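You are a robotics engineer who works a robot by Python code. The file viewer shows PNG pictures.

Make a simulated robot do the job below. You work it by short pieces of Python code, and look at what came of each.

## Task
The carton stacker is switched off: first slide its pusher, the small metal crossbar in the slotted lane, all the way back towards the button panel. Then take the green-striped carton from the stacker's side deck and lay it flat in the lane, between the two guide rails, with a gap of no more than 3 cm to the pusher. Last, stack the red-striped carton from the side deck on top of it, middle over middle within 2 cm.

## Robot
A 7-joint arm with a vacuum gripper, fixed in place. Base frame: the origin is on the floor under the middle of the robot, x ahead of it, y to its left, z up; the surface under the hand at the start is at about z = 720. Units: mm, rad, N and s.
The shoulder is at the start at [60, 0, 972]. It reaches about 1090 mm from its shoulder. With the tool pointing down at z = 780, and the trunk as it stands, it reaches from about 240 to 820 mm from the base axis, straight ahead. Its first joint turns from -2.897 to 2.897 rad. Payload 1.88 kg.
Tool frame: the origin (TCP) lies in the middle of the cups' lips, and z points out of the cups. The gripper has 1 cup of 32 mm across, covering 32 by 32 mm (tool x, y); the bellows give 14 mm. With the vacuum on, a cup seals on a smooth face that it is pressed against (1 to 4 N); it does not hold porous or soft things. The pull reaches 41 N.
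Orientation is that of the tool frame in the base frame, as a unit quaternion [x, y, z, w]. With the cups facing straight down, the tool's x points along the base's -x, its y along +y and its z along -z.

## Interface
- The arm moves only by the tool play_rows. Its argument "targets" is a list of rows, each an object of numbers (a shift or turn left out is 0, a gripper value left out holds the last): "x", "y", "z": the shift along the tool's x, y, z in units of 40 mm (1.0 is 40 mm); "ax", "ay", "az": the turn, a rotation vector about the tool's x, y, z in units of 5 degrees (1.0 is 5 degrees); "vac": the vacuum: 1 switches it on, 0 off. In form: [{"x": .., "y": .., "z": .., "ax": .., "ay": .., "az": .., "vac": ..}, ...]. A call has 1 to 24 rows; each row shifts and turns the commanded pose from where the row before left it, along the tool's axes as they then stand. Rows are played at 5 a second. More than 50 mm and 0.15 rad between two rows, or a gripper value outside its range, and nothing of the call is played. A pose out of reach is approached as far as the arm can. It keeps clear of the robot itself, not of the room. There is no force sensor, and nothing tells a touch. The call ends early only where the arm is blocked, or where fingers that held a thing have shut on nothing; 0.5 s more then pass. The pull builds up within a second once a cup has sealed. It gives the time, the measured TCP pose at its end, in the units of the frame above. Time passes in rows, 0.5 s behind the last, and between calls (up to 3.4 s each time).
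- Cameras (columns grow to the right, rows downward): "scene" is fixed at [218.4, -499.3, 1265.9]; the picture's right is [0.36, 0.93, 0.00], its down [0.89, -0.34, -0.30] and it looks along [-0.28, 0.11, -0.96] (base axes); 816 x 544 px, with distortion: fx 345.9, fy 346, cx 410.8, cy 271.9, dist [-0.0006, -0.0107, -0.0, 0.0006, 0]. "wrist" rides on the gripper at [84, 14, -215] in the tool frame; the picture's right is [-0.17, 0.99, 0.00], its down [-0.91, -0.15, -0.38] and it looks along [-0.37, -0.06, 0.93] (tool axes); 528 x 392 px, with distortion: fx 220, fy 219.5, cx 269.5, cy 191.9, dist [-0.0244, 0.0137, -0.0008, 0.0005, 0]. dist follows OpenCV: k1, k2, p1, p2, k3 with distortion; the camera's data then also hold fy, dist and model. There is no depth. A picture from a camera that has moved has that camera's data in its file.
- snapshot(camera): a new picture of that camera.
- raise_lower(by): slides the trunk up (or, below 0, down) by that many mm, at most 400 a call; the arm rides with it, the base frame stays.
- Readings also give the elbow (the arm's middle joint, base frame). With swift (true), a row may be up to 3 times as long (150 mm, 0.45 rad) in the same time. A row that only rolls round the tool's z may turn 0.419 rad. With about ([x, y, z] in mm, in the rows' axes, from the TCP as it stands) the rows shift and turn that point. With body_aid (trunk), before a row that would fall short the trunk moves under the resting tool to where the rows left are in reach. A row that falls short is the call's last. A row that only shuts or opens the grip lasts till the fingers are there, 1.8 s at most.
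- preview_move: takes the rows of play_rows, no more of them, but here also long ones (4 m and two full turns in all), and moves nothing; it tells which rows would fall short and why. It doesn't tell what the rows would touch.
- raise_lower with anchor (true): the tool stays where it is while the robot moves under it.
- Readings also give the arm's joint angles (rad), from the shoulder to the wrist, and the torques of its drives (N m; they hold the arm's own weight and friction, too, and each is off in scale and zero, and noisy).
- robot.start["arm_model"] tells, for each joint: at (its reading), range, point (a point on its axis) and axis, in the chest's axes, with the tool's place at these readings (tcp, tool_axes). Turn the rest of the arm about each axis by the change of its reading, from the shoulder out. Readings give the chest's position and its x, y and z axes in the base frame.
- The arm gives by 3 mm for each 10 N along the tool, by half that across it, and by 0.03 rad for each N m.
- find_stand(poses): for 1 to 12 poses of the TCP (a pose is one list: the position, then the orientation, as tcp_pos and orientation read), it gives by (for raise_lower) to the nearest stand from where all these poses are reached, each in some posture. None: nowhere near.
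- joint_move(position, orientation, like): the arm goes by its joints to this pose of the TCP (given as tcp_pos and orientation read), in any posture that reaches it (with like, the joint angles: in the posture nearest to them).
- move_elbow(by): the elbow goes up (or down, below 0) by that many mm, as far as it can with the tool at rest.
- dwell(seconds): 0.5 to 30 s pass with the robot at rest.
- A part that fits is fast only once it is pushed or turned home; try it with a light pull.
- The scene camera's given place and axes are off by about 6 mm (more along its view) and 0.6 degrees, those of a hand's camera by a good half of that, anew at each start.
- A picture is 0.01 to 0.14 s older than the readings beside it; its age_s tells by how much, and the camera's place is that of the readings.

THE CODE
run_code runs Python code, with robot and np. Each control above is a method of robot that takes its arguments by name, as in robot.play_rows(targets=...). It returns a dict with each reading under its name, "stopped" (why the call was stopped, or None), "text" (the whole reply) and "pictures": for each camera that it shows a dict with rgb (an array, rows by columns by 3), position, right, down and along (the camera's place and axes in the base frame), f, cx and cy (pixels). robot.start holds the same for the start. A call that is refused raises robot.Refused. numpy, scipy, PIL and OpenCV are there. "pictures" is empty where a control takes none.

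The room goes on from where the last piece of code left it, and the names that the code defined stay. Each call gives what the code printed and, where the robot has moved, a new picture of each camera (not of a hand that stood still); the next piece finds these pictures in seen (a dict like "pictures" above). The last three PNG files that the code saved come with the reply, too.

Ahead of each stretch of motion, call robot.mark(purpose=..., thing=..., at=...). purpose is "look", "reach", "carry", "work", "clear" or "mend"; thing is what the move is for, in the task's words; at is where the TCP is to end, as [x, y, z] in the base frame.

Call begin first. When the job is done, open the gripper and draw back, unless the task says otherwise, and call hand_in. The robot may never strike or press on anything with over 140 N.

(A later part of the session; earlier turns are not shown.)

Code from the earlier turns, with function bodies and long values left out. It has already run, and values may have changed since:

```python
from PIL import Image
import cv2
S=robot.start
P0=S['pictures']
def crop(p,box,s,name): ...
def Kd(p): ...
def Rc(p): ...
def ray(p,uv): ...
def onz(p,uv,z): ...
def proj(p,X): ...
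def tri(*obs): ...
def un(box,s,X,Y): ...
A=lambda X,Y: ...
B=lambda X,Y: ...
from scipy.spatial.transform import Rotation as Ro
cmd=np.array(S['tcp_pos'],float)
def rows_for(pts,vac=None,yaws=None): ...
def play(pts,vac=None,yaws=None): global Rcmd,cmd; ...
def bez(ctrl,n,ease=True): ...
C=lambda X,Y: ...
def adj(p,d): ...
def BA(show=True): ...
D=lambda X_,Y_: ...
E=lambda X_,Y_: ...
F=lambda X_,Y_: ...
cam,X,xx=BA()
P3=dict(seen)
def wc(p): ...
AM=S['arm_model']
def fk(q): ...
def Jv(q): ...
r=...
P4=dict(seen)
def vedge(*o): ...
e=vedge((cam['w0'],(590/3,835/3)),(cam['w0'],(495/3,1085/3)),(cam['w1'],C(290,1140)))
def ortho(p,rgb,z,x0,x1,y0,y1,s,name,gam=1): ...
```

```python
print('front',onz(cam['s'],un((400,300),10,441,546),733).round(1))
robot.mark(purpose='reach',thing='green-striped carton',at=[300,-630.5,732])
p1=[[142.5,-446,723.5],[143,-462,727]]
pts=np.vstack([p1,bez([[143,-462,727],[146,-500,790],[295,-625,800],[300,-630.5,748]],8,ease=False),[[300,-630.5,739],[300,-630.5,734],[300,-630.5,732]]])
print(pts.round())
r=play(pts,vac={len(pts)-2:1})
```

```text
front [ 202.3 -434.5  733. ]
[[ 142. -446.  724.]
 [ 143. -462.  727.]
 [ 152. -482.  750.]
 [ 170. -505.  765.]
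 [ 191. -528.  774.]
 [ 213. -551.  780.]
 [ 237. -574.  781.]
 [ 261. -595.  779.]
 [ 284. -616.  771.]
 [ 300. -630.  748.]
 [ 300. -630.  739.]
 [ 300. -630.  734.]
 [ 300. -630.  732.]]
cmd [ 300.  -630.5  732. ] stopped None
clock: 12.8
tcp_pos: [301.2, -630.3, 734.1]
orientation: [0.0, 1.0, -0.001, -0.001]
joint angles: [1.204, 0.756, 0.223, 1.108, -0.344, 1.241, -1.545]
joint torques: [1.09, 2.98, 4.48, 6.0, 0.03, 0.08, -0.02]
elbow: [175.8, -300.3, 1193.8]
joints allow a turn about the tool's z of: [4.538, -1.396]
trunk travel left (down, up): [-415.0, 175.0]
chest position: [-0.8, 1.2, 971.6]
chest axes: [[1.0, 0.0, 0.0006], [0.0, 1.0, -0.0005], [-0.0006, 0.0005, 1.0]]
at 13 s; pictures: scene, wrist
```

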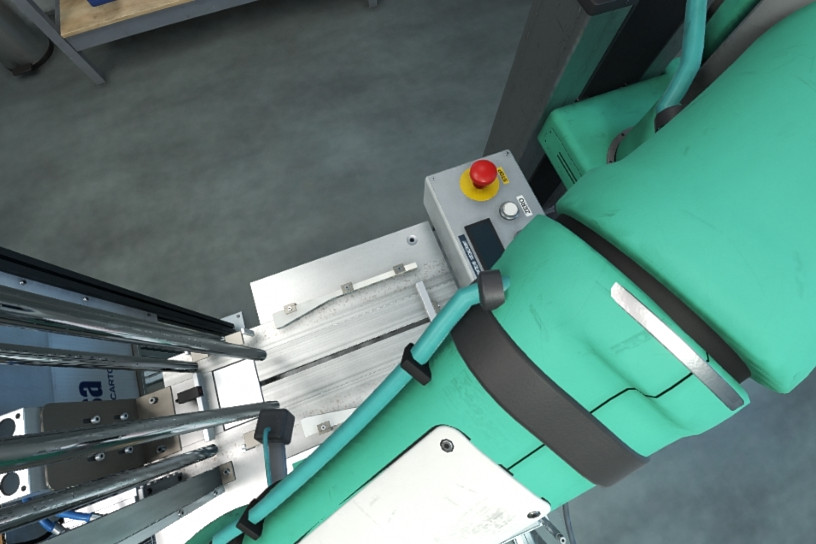

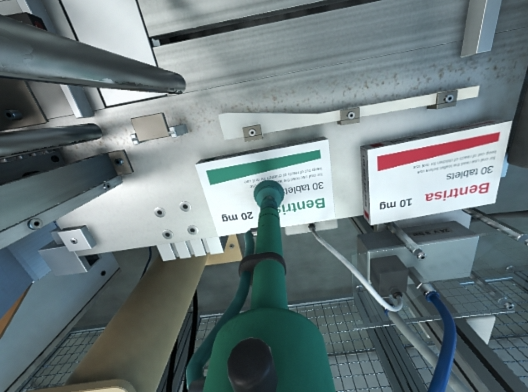

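```python
P5=dict(seen);r5=r
print(Jv(r['joint angles']).round(3))
crop(P5['wrist'],(180,110,350,260),7,'a.png')
crop(P5['wrist'],(330,0,528,350),4,'b.png')
crop(P5['scene'],(390,250,470,330),10,'c.png')
print(proj(wc(P5['wrist']),[X['gTL'],X['gTR'],X['s4'],X['s5'],X['s6'],X['h1']]))
```

```text
[[-0.63  -0.242  0.   ]
 [-0.086  0.222 -0.675]
 [-0.137  0.357 -0.539]
 [-0.165  0.43  -0.352]
 [ 0.248  0.096 -0.   ]
 [-0.006  0.265  0.   ]
 [ 0.    -0.    -0.   ]]
[[193.22884838 164.41748894]
 [326.47157047 138.96831557]
 [249.72129892 131.55980879]
 [349.7813945  113.52621743]
 [448.05785368  96.41855166]
 [183.66445025 206.27229288]]
at 13 s; pictures: a.png, b.png, c.png
```

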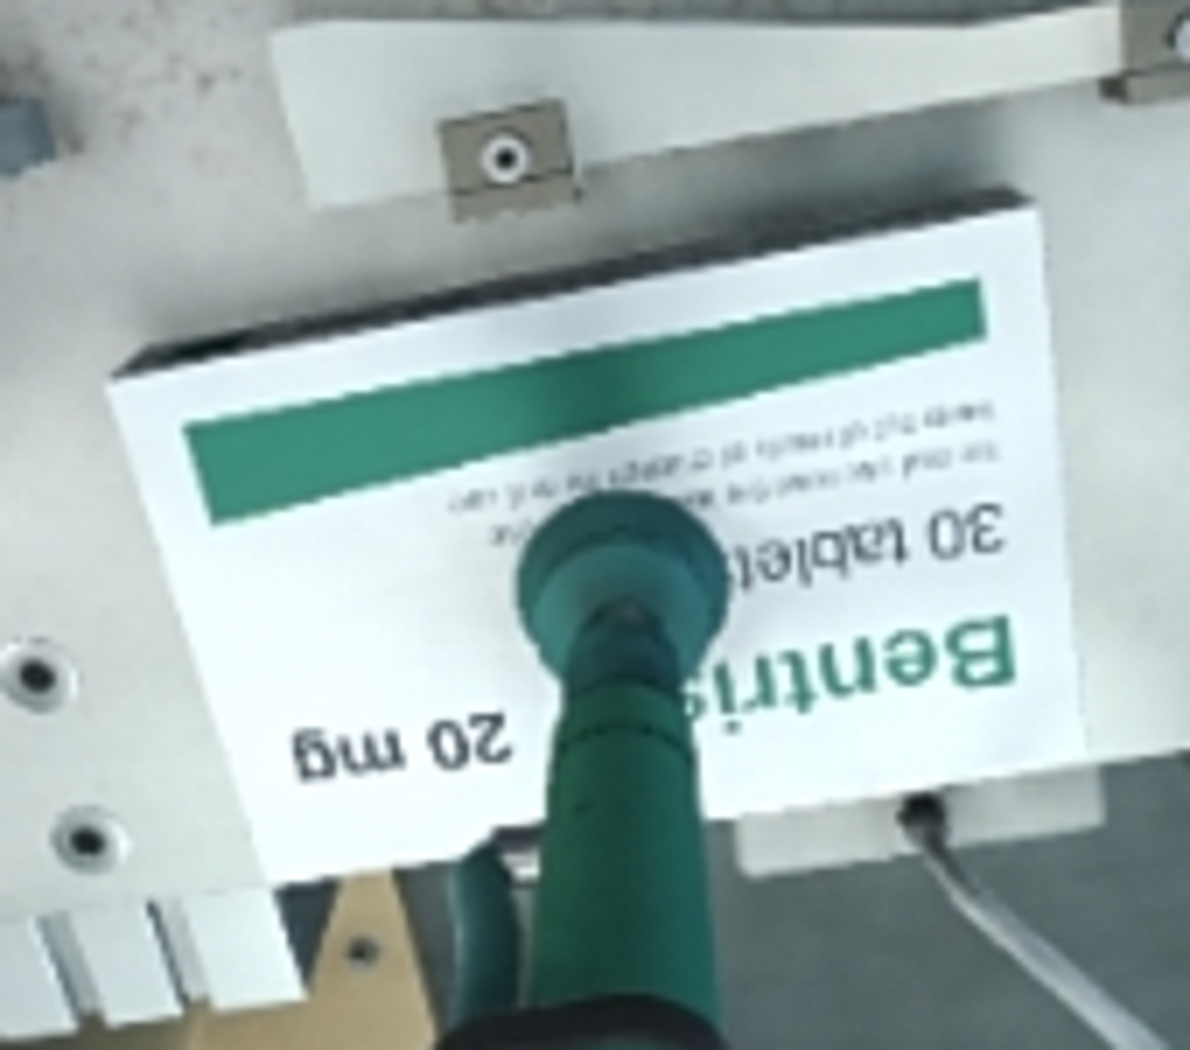

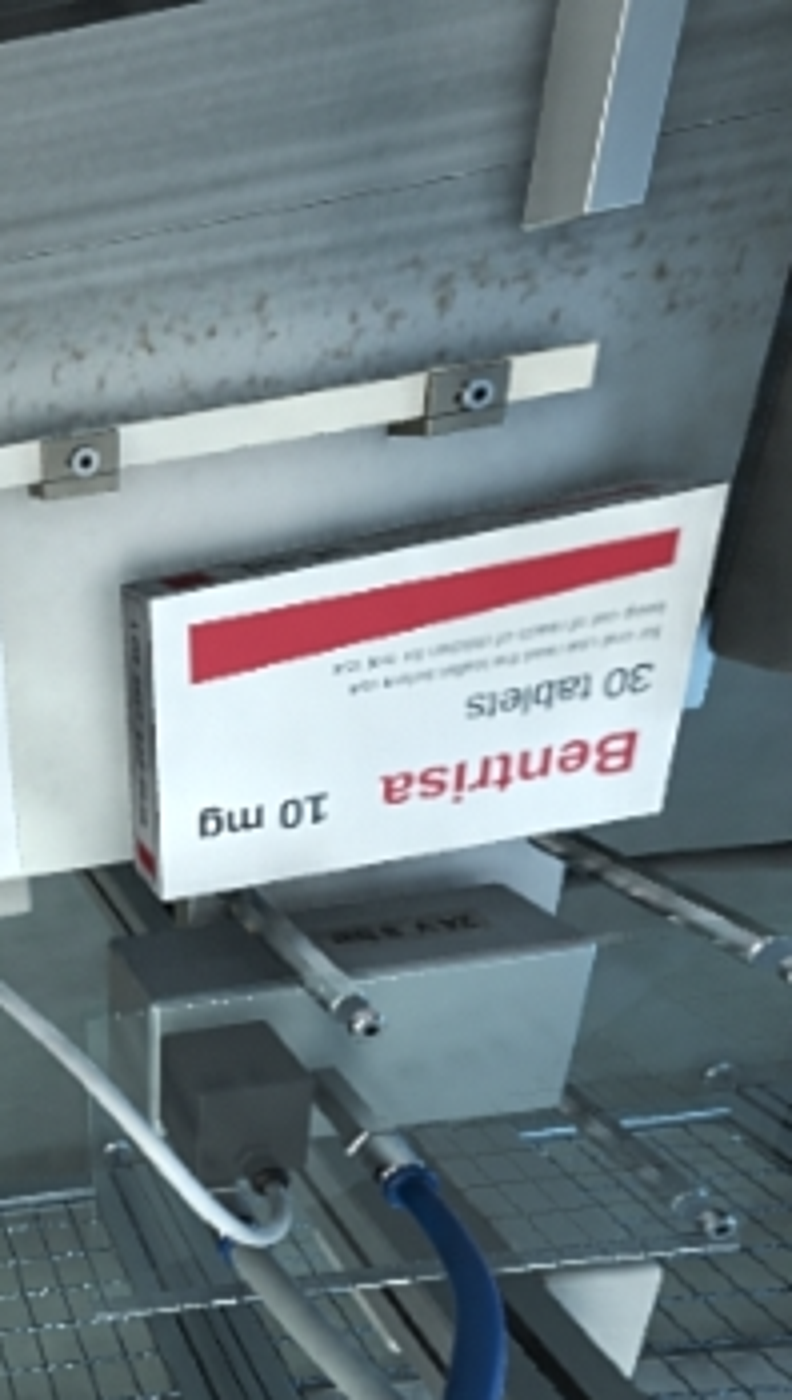

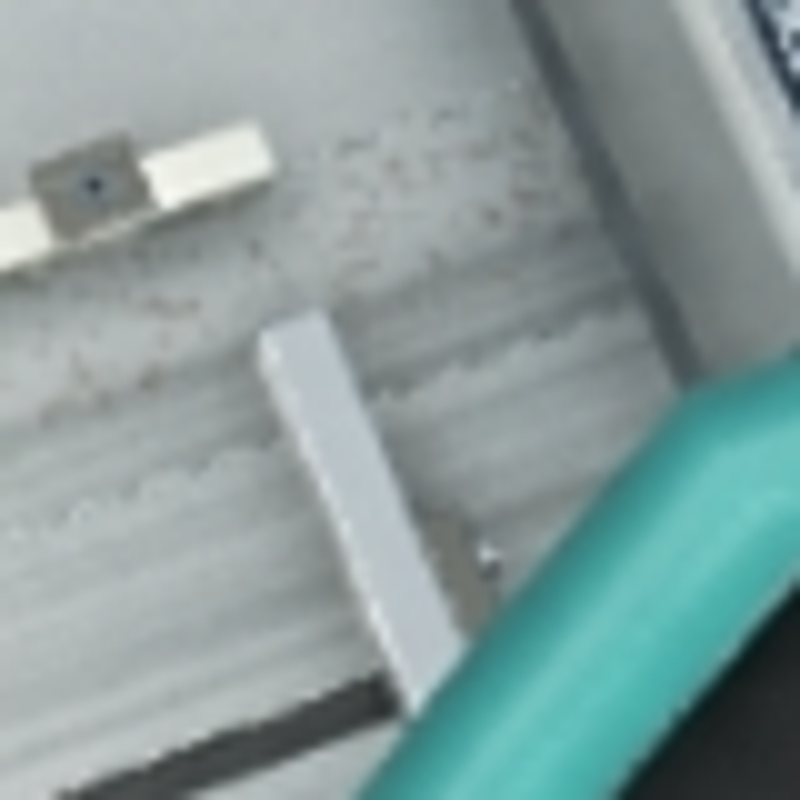

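```python
G=lambda X_,Y_: un((180,110),7,X_,Y_)
w=wc(P5['wrist'])
cs=np.array([onz(w,G(*uv),737) for uv in [(107,380),(1039,205),(1085,762),(268,885)]]);print(cs.round(1),cs.mean(0),onz(w,G(623,590),737))
robot.mark(purpose='carry',thing='green-striped carton',at=[142,-514,737])
pts=np.vstack([[[300,-630.5,737],[300,-630.5,748],[299,-630,763]],bez([[299,-630,763],[292,-622,795],[150,-516,795],[142,-514,760]],8,ease=False),[[142,-514,753]]])
print(pts.round())
yaws=np.r_[0,0,0,np.linspace(0,-1.3,9)[1:],-1.3]
r=play(pts,yaws=yaws)
```

```text
[[ 256.  -696.   737. ]
 [ 253.5 -562.9  737. ]
 [ 341.8 -561.6  737. ]
 [ 342.5 -694.8  737. ]] [ 298.45844336 -628.83191374  737.        ] [ 300.43279895 -628.68841844  737.        ]
[[ 300. -630.  737.]
 [ 300. -630.  748.]
 [ 299. -630.  763.]
 [ 283. -617.  777.]
 [ 263. -601.  783.]
 [ 242. -586.  786.]
 [ 221. -570.  787.]
 [ 200. -554.  786.]
 [ 179. -539.  782.]
 [ 158. -525.  776.]
 [ 142. -514.  760.]
 [ 142. -514.  753.]]
cmd [ 142. -514.  753.] stopped None
clock: 16.2
tcp_pos: [144.9, -512.3, 752.7]
orientation: [0.009, 1.0, 0.001, -0.001]
joint angles: [1.405, 0.288, 0.401, 1.627, -0.262, 0.965, -1.639]
joint torques: [0.34, 2.74, 2.8, 4.22, 0.17, -0.23, -0.05]
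elbow: [93.2, -209.5, 1291.7]
joints allow a turn about the tool's z of: [4.538, -1.222]
trunk travel left (down, up): [-415.0, 175.0]
chest position: [-0.8, 1.1, 971.6]
chest axes: [[1.0, 0.0, 0.0006], [0.0, 1.0, -0.0004], [-0.0006, 0.0004, 1.0]]
at 16 s; pictures: scene, wrist
```

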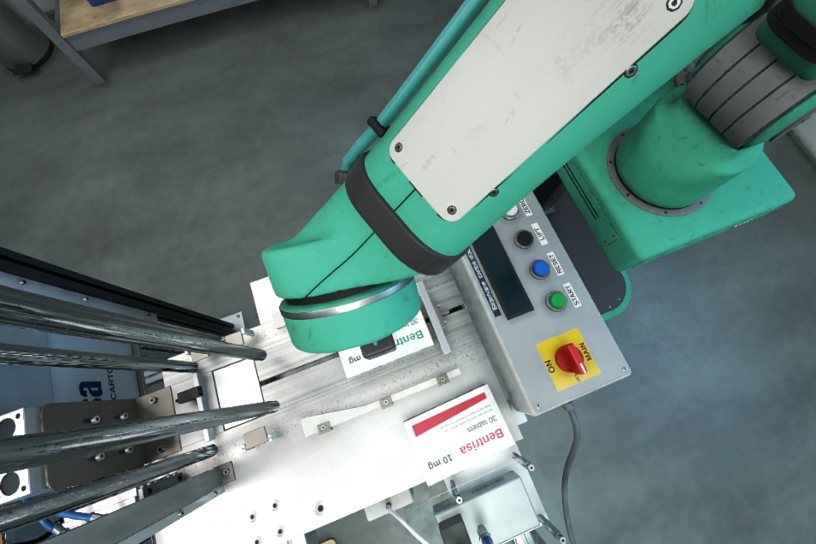

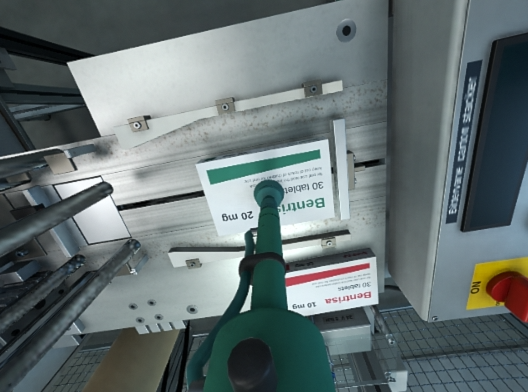

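```python
P6=dict(seen)
crop(P6['wrist'],(180,100,370,260),7,'a.png')
crop(P6['scene'],(330,270,470,400),8,'b.png')
```

```text
at 16 s; pictures: a.png, b.png
```

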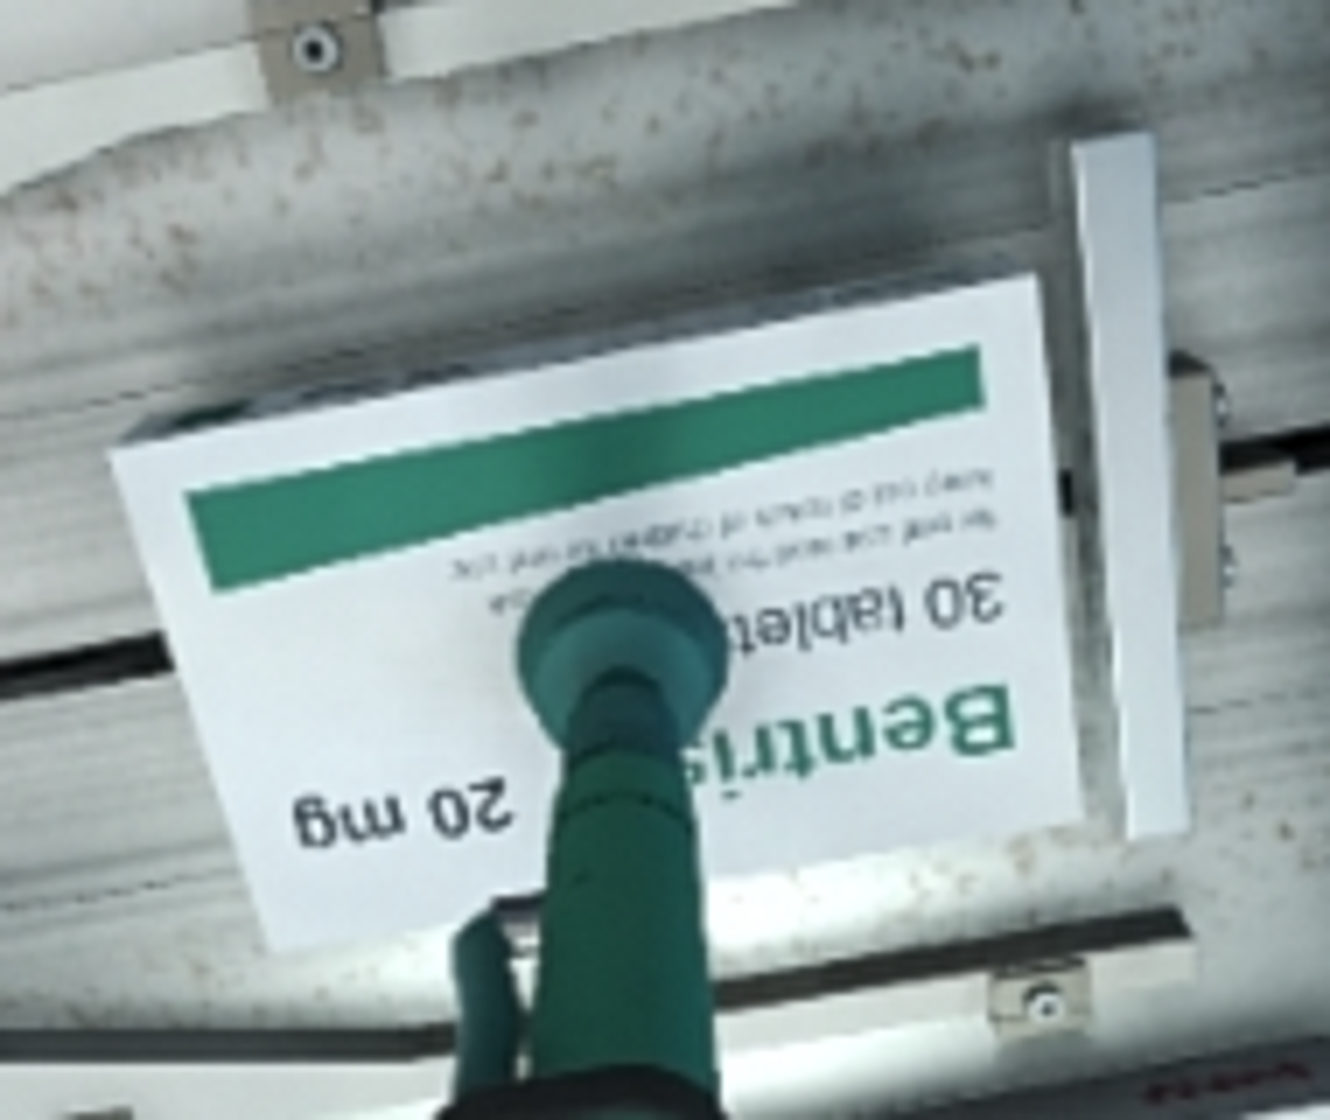

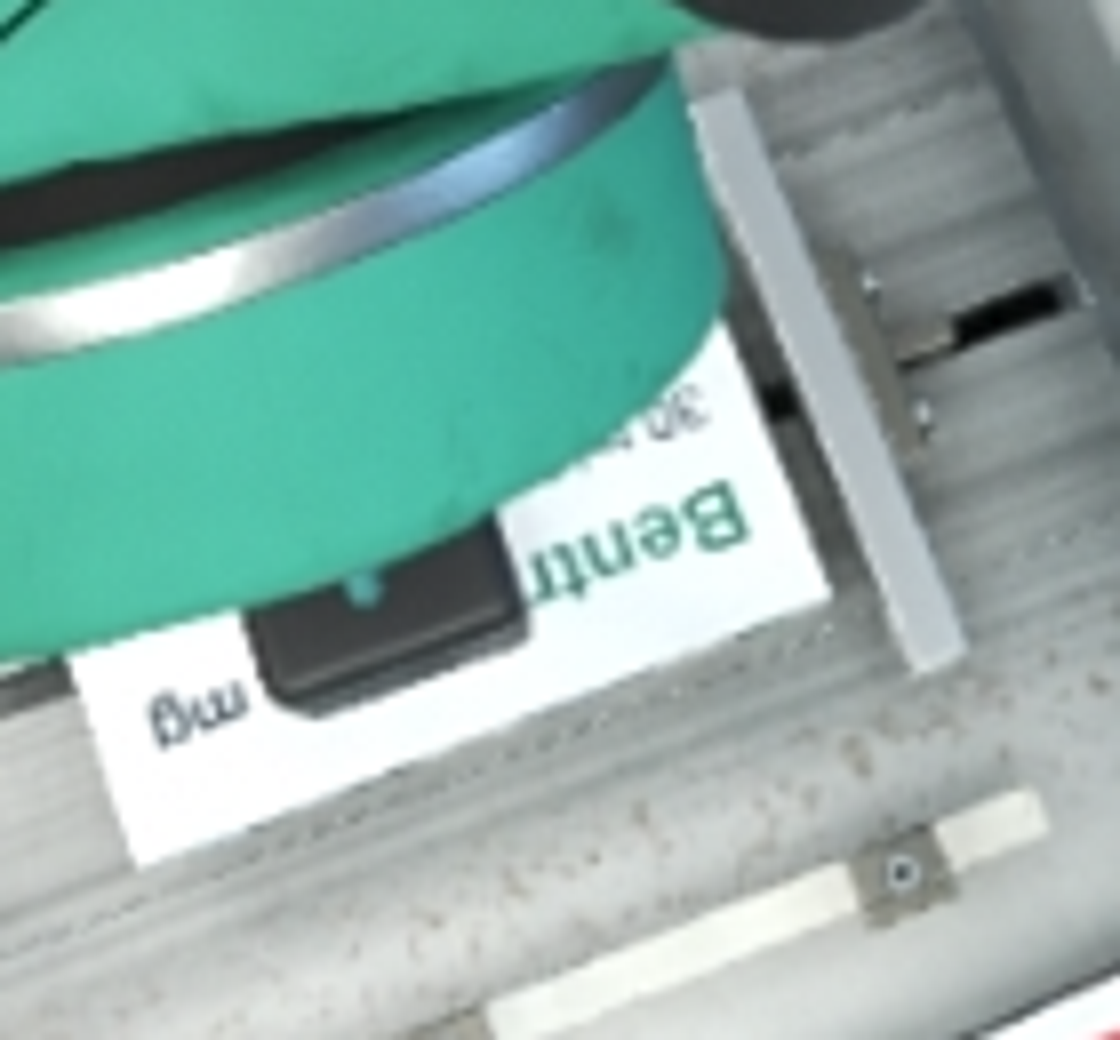

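```python
H=lambda X_,Y_: un((330,270),8,X_,Y_)
print(onz(cam['s'],H(832,593),754).round(1),onz(cam['s'],H(138,868),754).round(1),onz(cam['s'],H(916,675),733).round(1))
r=play([[141.5,-514.5,744],[141.5,-514.5,737],[141.5,-514.5,733.5]])
robot.mark(purpose='clear',thing='green-striped carton',at=[141.5,-514.5,752])
r=play([cmd.copy(),cmd.copy(),cmd.copy(),cmd.copy(),[141.5,-514.5,740],[141.5,-514.5,752]],vac={0:0})
if r['joint torques'][3]<-3 and not r['stopped']:
    robot.mark(purpose='reach',thing='red-striped carton',at=[310,-457.5,733.5])
    pts=np.vstack([bez([cmd,[150,-512,790],[305,-459,795],[310,-457.5,750]],7,ease=False),[[310,-457.5,741],[310,-457.5,736],[310,-457.5,733.5]]])
    r=play(pts,vac={len(pts)-2:1},yaws=np.r_[np.linspace(-1.3,.5,8)[1:],.5,.5,.5])
```

```text
[ 183.6 -445.1  754. ] [ 184.3 -579.5  754. ] [ 202.2 -433.8  733. ]
cmd [ 141.5 -514.5  733.5] stopped None
clock: 17.3
tcp_pos: [143.8, -513.9, 735.0]
orientation: [0.009, 1.0, 0.0, 0.0]
joint angles: [1.408, 0.311, 0.419, 1.621, -0.248, 0.923, -1.63]
joint torques: [1.34, 4.28, 4.54, 4.98, -0.07, -0.44, -0.09]
elbow: [97.5, -218.0, 1280.4]
joints allow a turn about the tool's z of: [4.538, -1.396]
trunk travel left (down, up): [-415.0, 175.0]
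chest position: [-0.7, 1.2, 971.7]
chest axes: [[1.0, 0.0, 0.0006], [0.0, 1.0, -0.0006], [-0.0006, 0.0006, 1.0]]
cmd [ 141.5 -514.5  752. ] stopped None
clock: 19.3
tcp_pos: [143.0, -513.8, 750.4]
orientation: [0.009, 1.0, 0.0, 0.0]
joint angles: [1.41, 0.288, 0.403, 1.627, -0.257, 0.96, -1.644]
joint torques: [0.87, -17.2, -13.62, -5.6, -0.19, -0.06, -0.12]
elbow: [95.6, -210.1, 1291.5]
joints allow a turn about the tool's z of: [4.538, -1.222]
trunk travel left (down, up): [-415.0, 175.0]
chest position: [-0.1, 0.6, 971.3]
chest axes: [[1.0, 0.0, 0.0003], [0.0, 1.0, 0.0006], [-0.0003, -0.0006, 1.0]]
cmd [ 310.  -457.5  733.5] stopped None
clock: 21.6
tcp_pos: [311.9, -458.0, 736.3]
orientation: [-0.002, 1.0, 0.001, 0.001]
joint angles: [1.07, 0.307, 0.433, 1.606, -0.241, 0.93, -1.325]
joint torques: [0.6, 5.05, 4.33, 4.93, -0.19, -0.17, -0.06]
elbow: [164.7, -194.2, 1284.7]
joints allow a turn about the tool's z of: [4.363, -1.571]
trunk travel left (down, up): [-415.0, 175.0]
chest position: [-0.7, 0.8, 971.5]
chest axes: [[1.0, 0.0001, 0.0007], [-0.0001, 1.0, -0.0005], [-0.0007, 0.0005, 1.0]]
at 22 s; pictures: scene, wrist
```

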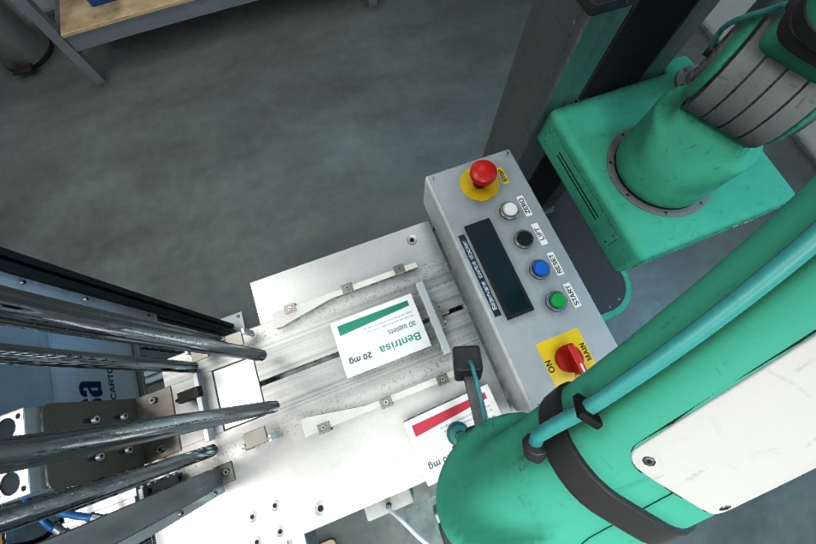

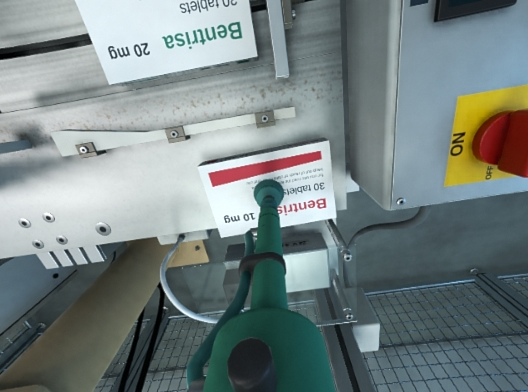

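```python
P7=dict(seen)
crop(P7['wrist'],(180,110,350,260),7,'a.png')
im=ortho(cam['s'],P7['scene']['rgb'],736.5,30,250,-640,-360,4,'b.png',2)
```

```text
at 22 s; pictures: a.png, b.png
```

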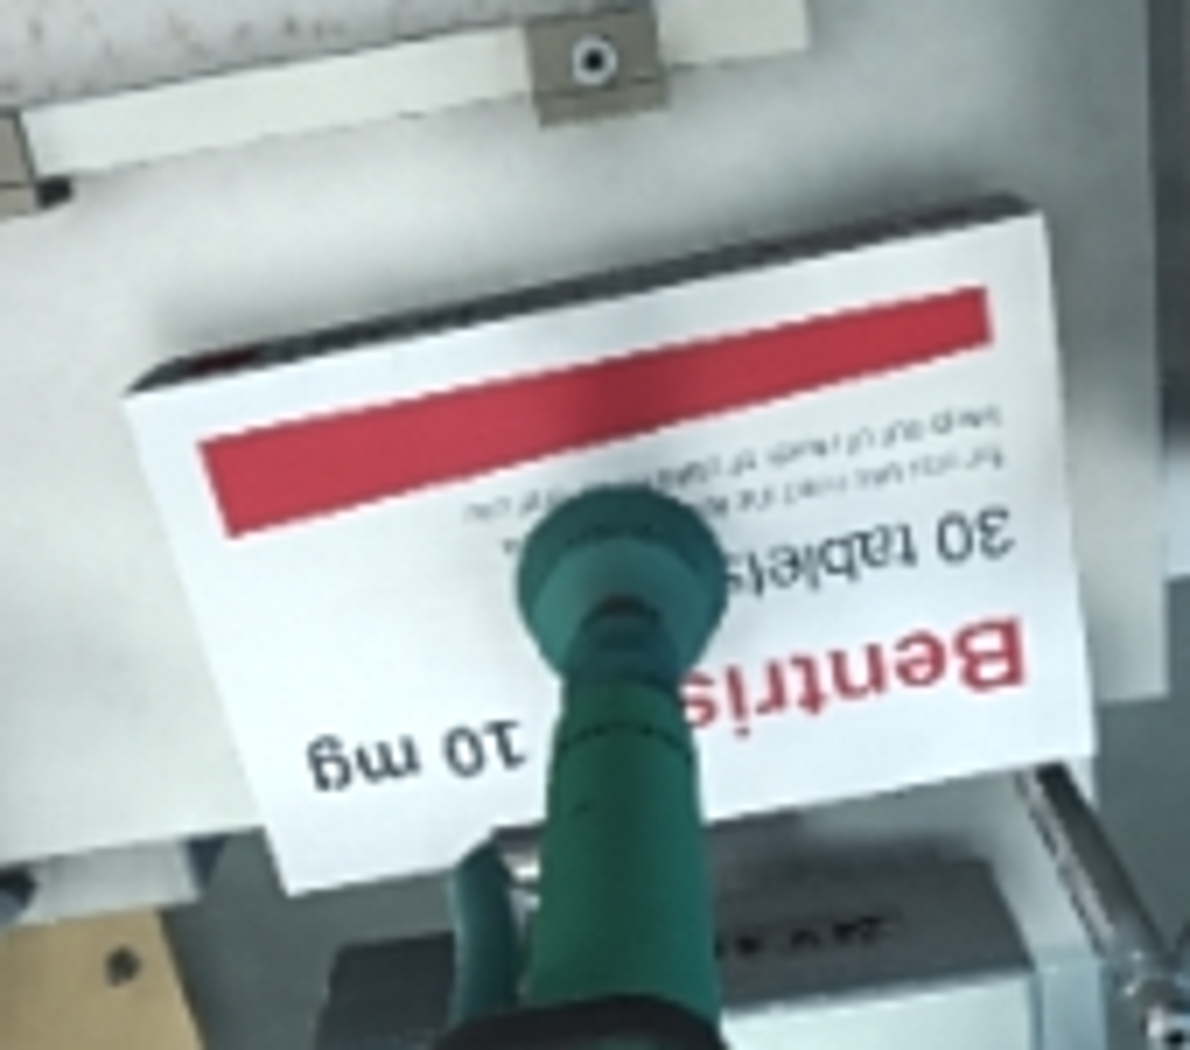

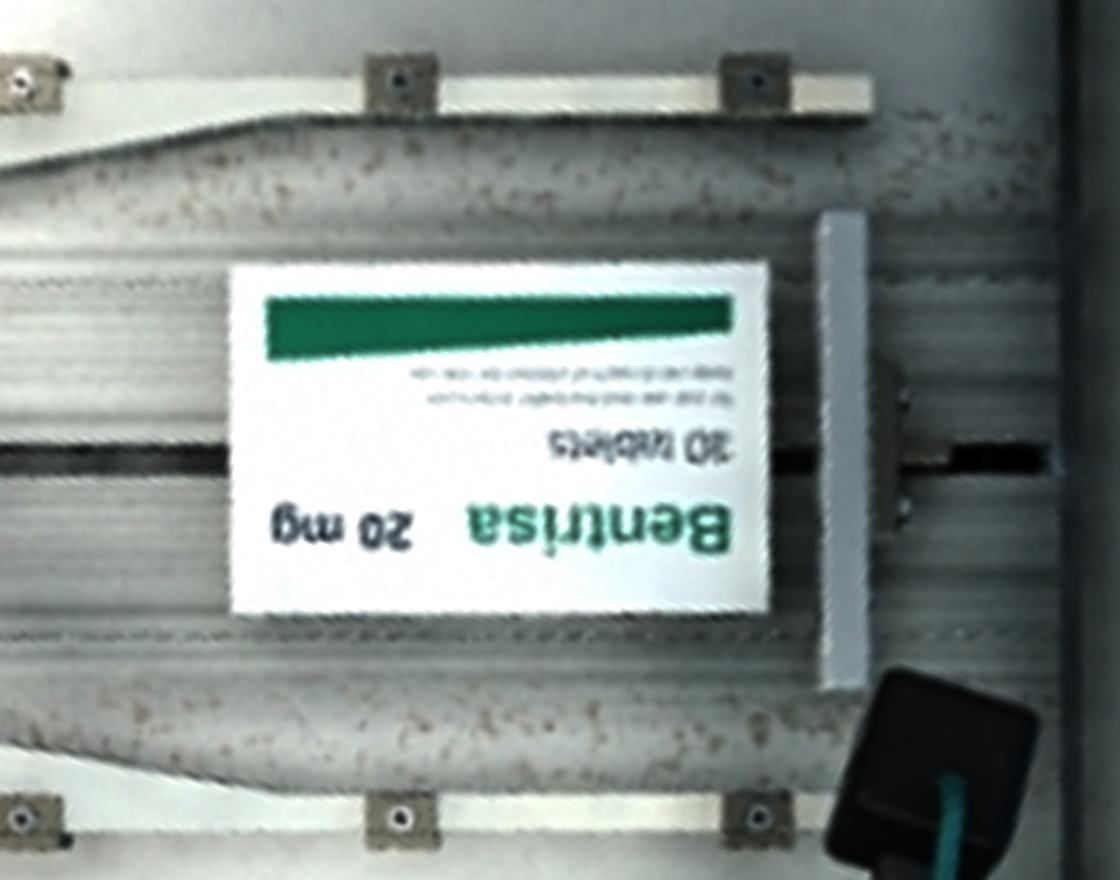

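```python
robot.mark(purpose='carry',thing='red-striped carton',at=[139.8,-516,753.5])
pts=np.vstack([[[310,-457.5,738],[308.5,-458,749],[304,-459.5,764]],bez([[304,-459.5,764],[292,-464,805],[146,-514,810],[139.8,-516,776]],8,ease=False),[[139.8,-516,768]]])
print(pts.round())
r=play(pts,yaws=np.r_[.5,.5,.5,np.linspace(.5,-2.0,9)[1:],-2.0])
P8=dict(r['pictures']) 
```

```text
[[ 310. -458.  738.]
 [ 308. -458.  749.]
 [ 304. -460.  764.]
 [ 289. -465.  781.]
 [ 268. -472.  790.]
 [ 246. -480.  795.]
 [ 223. -487.  798.]
 [ 201. -495.  798.]
 [ 178. -503.  797.]
 [ 156. -510.  791.]
 [ 140. -516.  776.]
 [ 140. -516.  768.]]
cmd [ 139.8 -516.   768. ] stopped None
clock: 24.3
tcp_pos: [141.0, -516.7, 768.3]
orientation: [0.016, 1.0, -0.002, -0.001]
joint angles: [1.412, 0.271, 0.398, 1.618, -0.271, 0.995, -1.642]
joint torques: [0.8, 2.64, 2.81, 3.95, 0.06, -0.32, 0.08]
elbow: [91.3, -203.8, 1295.5]
joints allow a turn about the tool's z of: [4.538, -1.222]
trunk travel left (down, up): [-415.0, 175.0]
chest position: [-0.6, 0.7, 971.4]
chest axes: [[1.0, 0.0, 0.0006], [0.0, 1.0, -0.0004], [-0.0006, 0.0004, 1.0]]
at 24 s; pictures: scene, wrist
```

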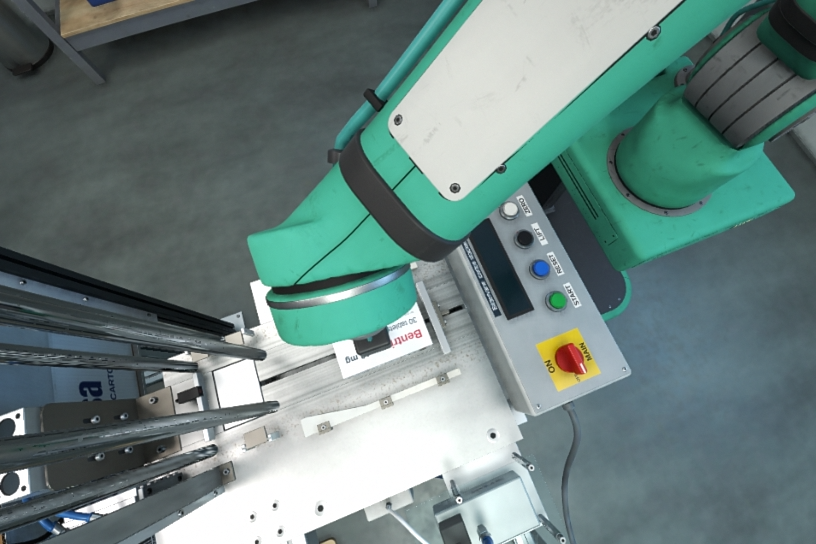

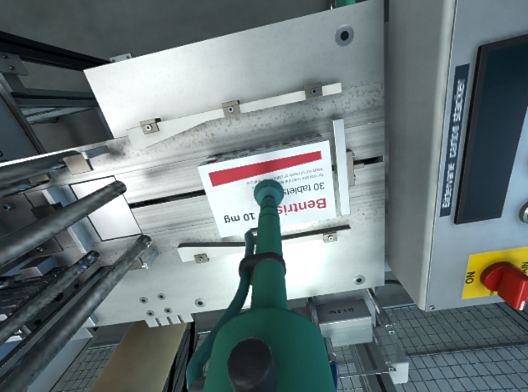

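```python
r=play([[140.5,-515.2,761],[140.5,-515.2,756],[140.5,-515.2,753.5]])
robot.mark(purpose='clear',thing='red-striped carton',at=[75,-490,890])
c0=cmd.copy()
r=play([c0,c0,c0,c0,c0+[0,0,6],c0+[0,0,18]],vac={0:0})
if r['joint torques'][3]<-3 and not r['stopped']:
    r=play(bez([cmd,cmd+[0,0,50],[75,-490,890]],6))
```

```text
cmd [ 140.5 -515.2  753.5] stopped None
clock: 25.1
tcp_pos: [142.5, -515.9, 756.3]
orientation: [0.016, 1.0, -0.001, 0.0]
joint angles: [1.41, 0.283, 0.408, 1.616, -0.26, 0.97, -1.635]
joint torques: [1.2, 5.33, 4.85, 5.04, -0.59, -0.67, 0.04]
elbow: [93.0, -210.2, 1288.7]
joints allow a turn about the tool's z of: [4.538, -1.222]
trunk travel left (down, up): [-415.0, 175.0]
chest position: [-0.7, 1.0, 971.6]
chest axes: [[1.0, 0.0, 0.0006], [0.0, 1.0, -0.0007], [-0.0006, 0.0007, 1.0]]
cmd [ 140.5 -515.2  771.5] stopped None
clock: 27.8
tcp_pos: [143.7, -515.5, 770.9]
orientation: [0.016, 1.0, -0.001, 0.0]
joint angles: [1.41, 0.264, 0.394, 1.62, -0.271, 1.005, -1.648]
joint torques: [-0.17, -17.52, -13.58, -5.26, -0.04, -0.22, 0.02]
elbow: [93.3, -204.8, 1297.5]
joints allow a turn about the tool's z of: [4.538, -1.222]
trunk travel left (down, up): [-415.0, 175.0]
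chest position: [0.5, -0.2, 972.4]
chest axes: [[1.0, 0.0, 0.0003], [0.0, 1.0, 0.0006], [-0.0003, -0.0006, 1.0]]
cmd [  75. -490.  890.] stopped None
clock: 29.5
tcp_pos: [76.2, -490.3, 890.5]
orientation: [0.016, 1.0, -0.003, 0.001]
joint angles: [1.538, 0.099, 0.284, 1.667, -0.354, 1.278, -1.862]
joint torques: [0.26, -13.69, -12.94, -6.68, -0.16, -0.05, -0.04]
elbow: [65.3, -132.9, 1336.7]
joints allow a turn about the tool's z of: [4.887, -1.047]
trunk travel left (down, up): [-415.0, 175.0]
chest position: [0.4, -0.0, 972.4]
chest axes: [[1.0, 0.0, 0.0004], [0.0, 1.0, 0.0004], [-0.0004, -0.0004, 1.0]]
at 29 s; pictures: scene, wrist
```

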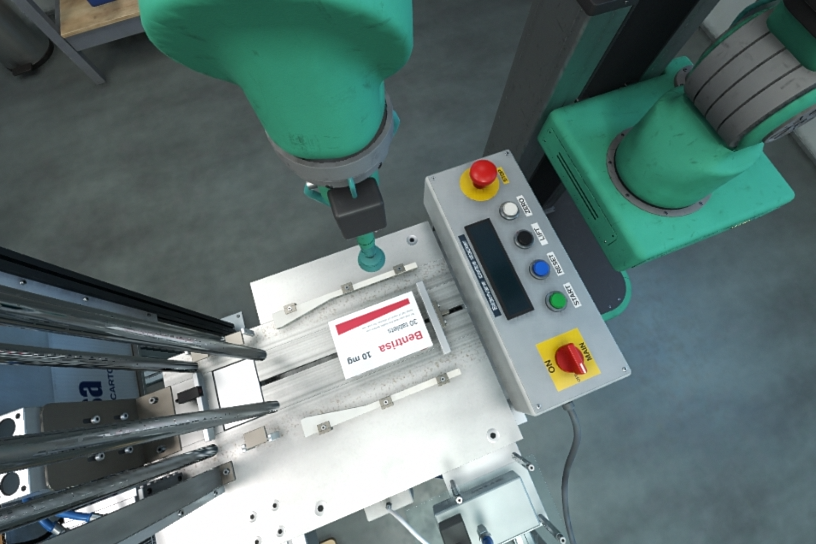

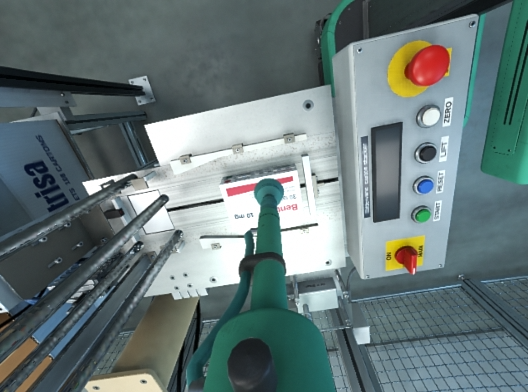

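```python
P9=dict(seen)
im=ortho(cam['s'],P9['scene']['rgb'],756.5,30,250,-640,-360,4,'b.png',2)
crop(P9['wrist'],(200,135,345,255),8,'a.png')
d=np.abs(P9['scene']['rgb'].astype(int)-P0['scene']['rgb']).max(2)
Image.fromarray(np.clip(d*3,0,255).astype('u1')).save('c.png')
```

```text
at 29 s; pictures: b.png, a.png, c.png
```

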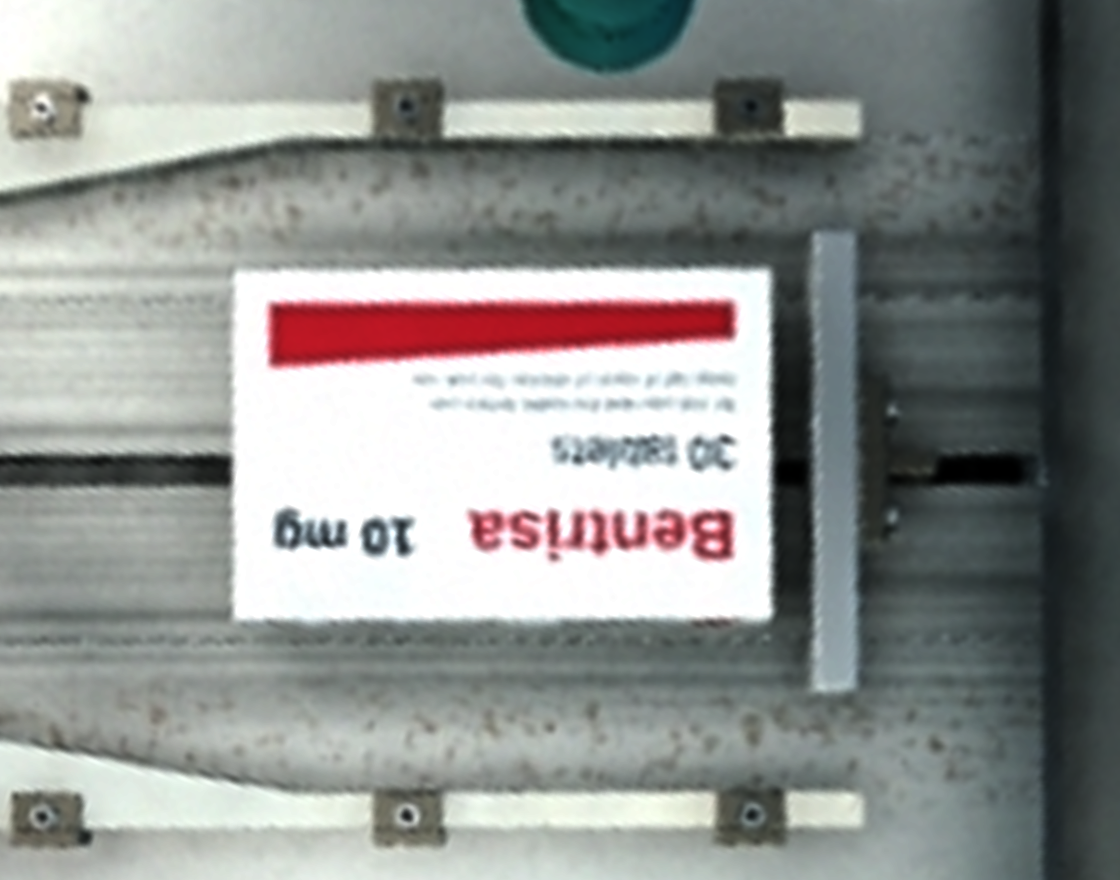

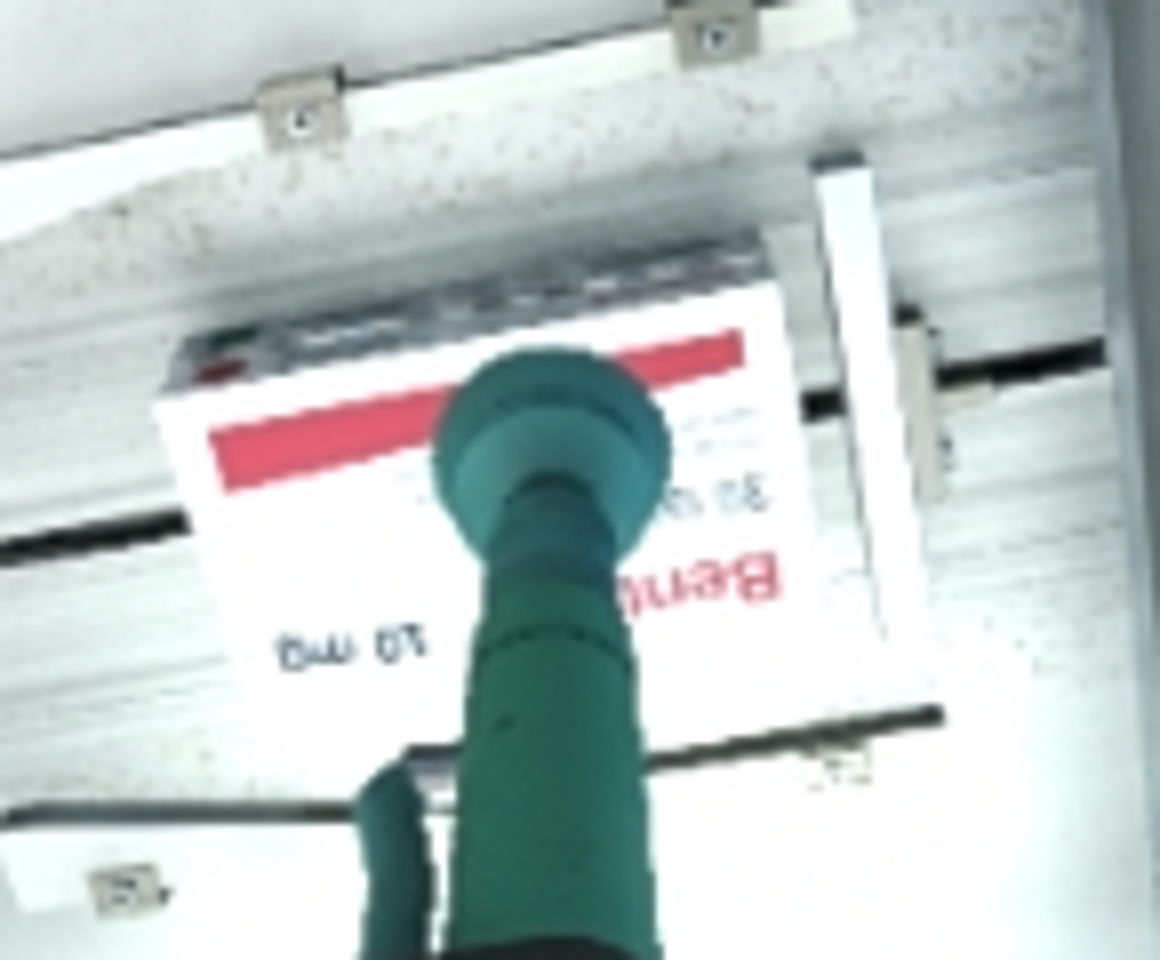

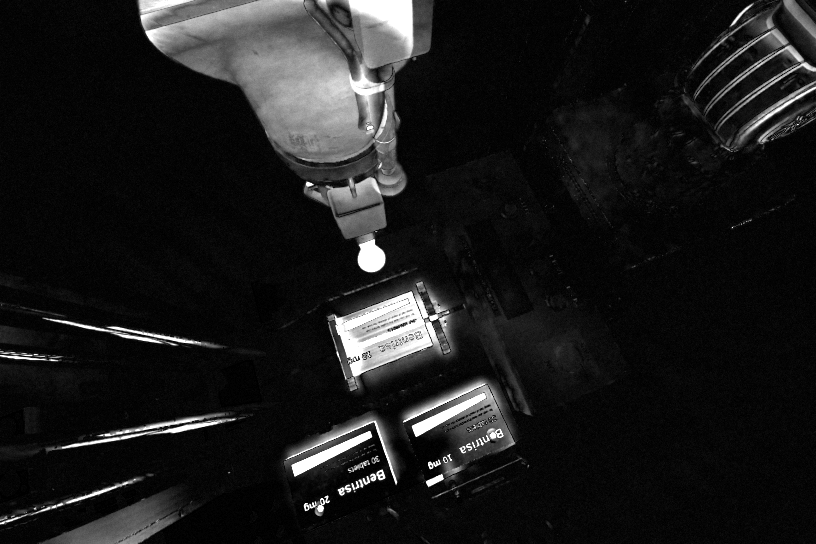

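Request:
hand_in()

```text
Handed in.
```

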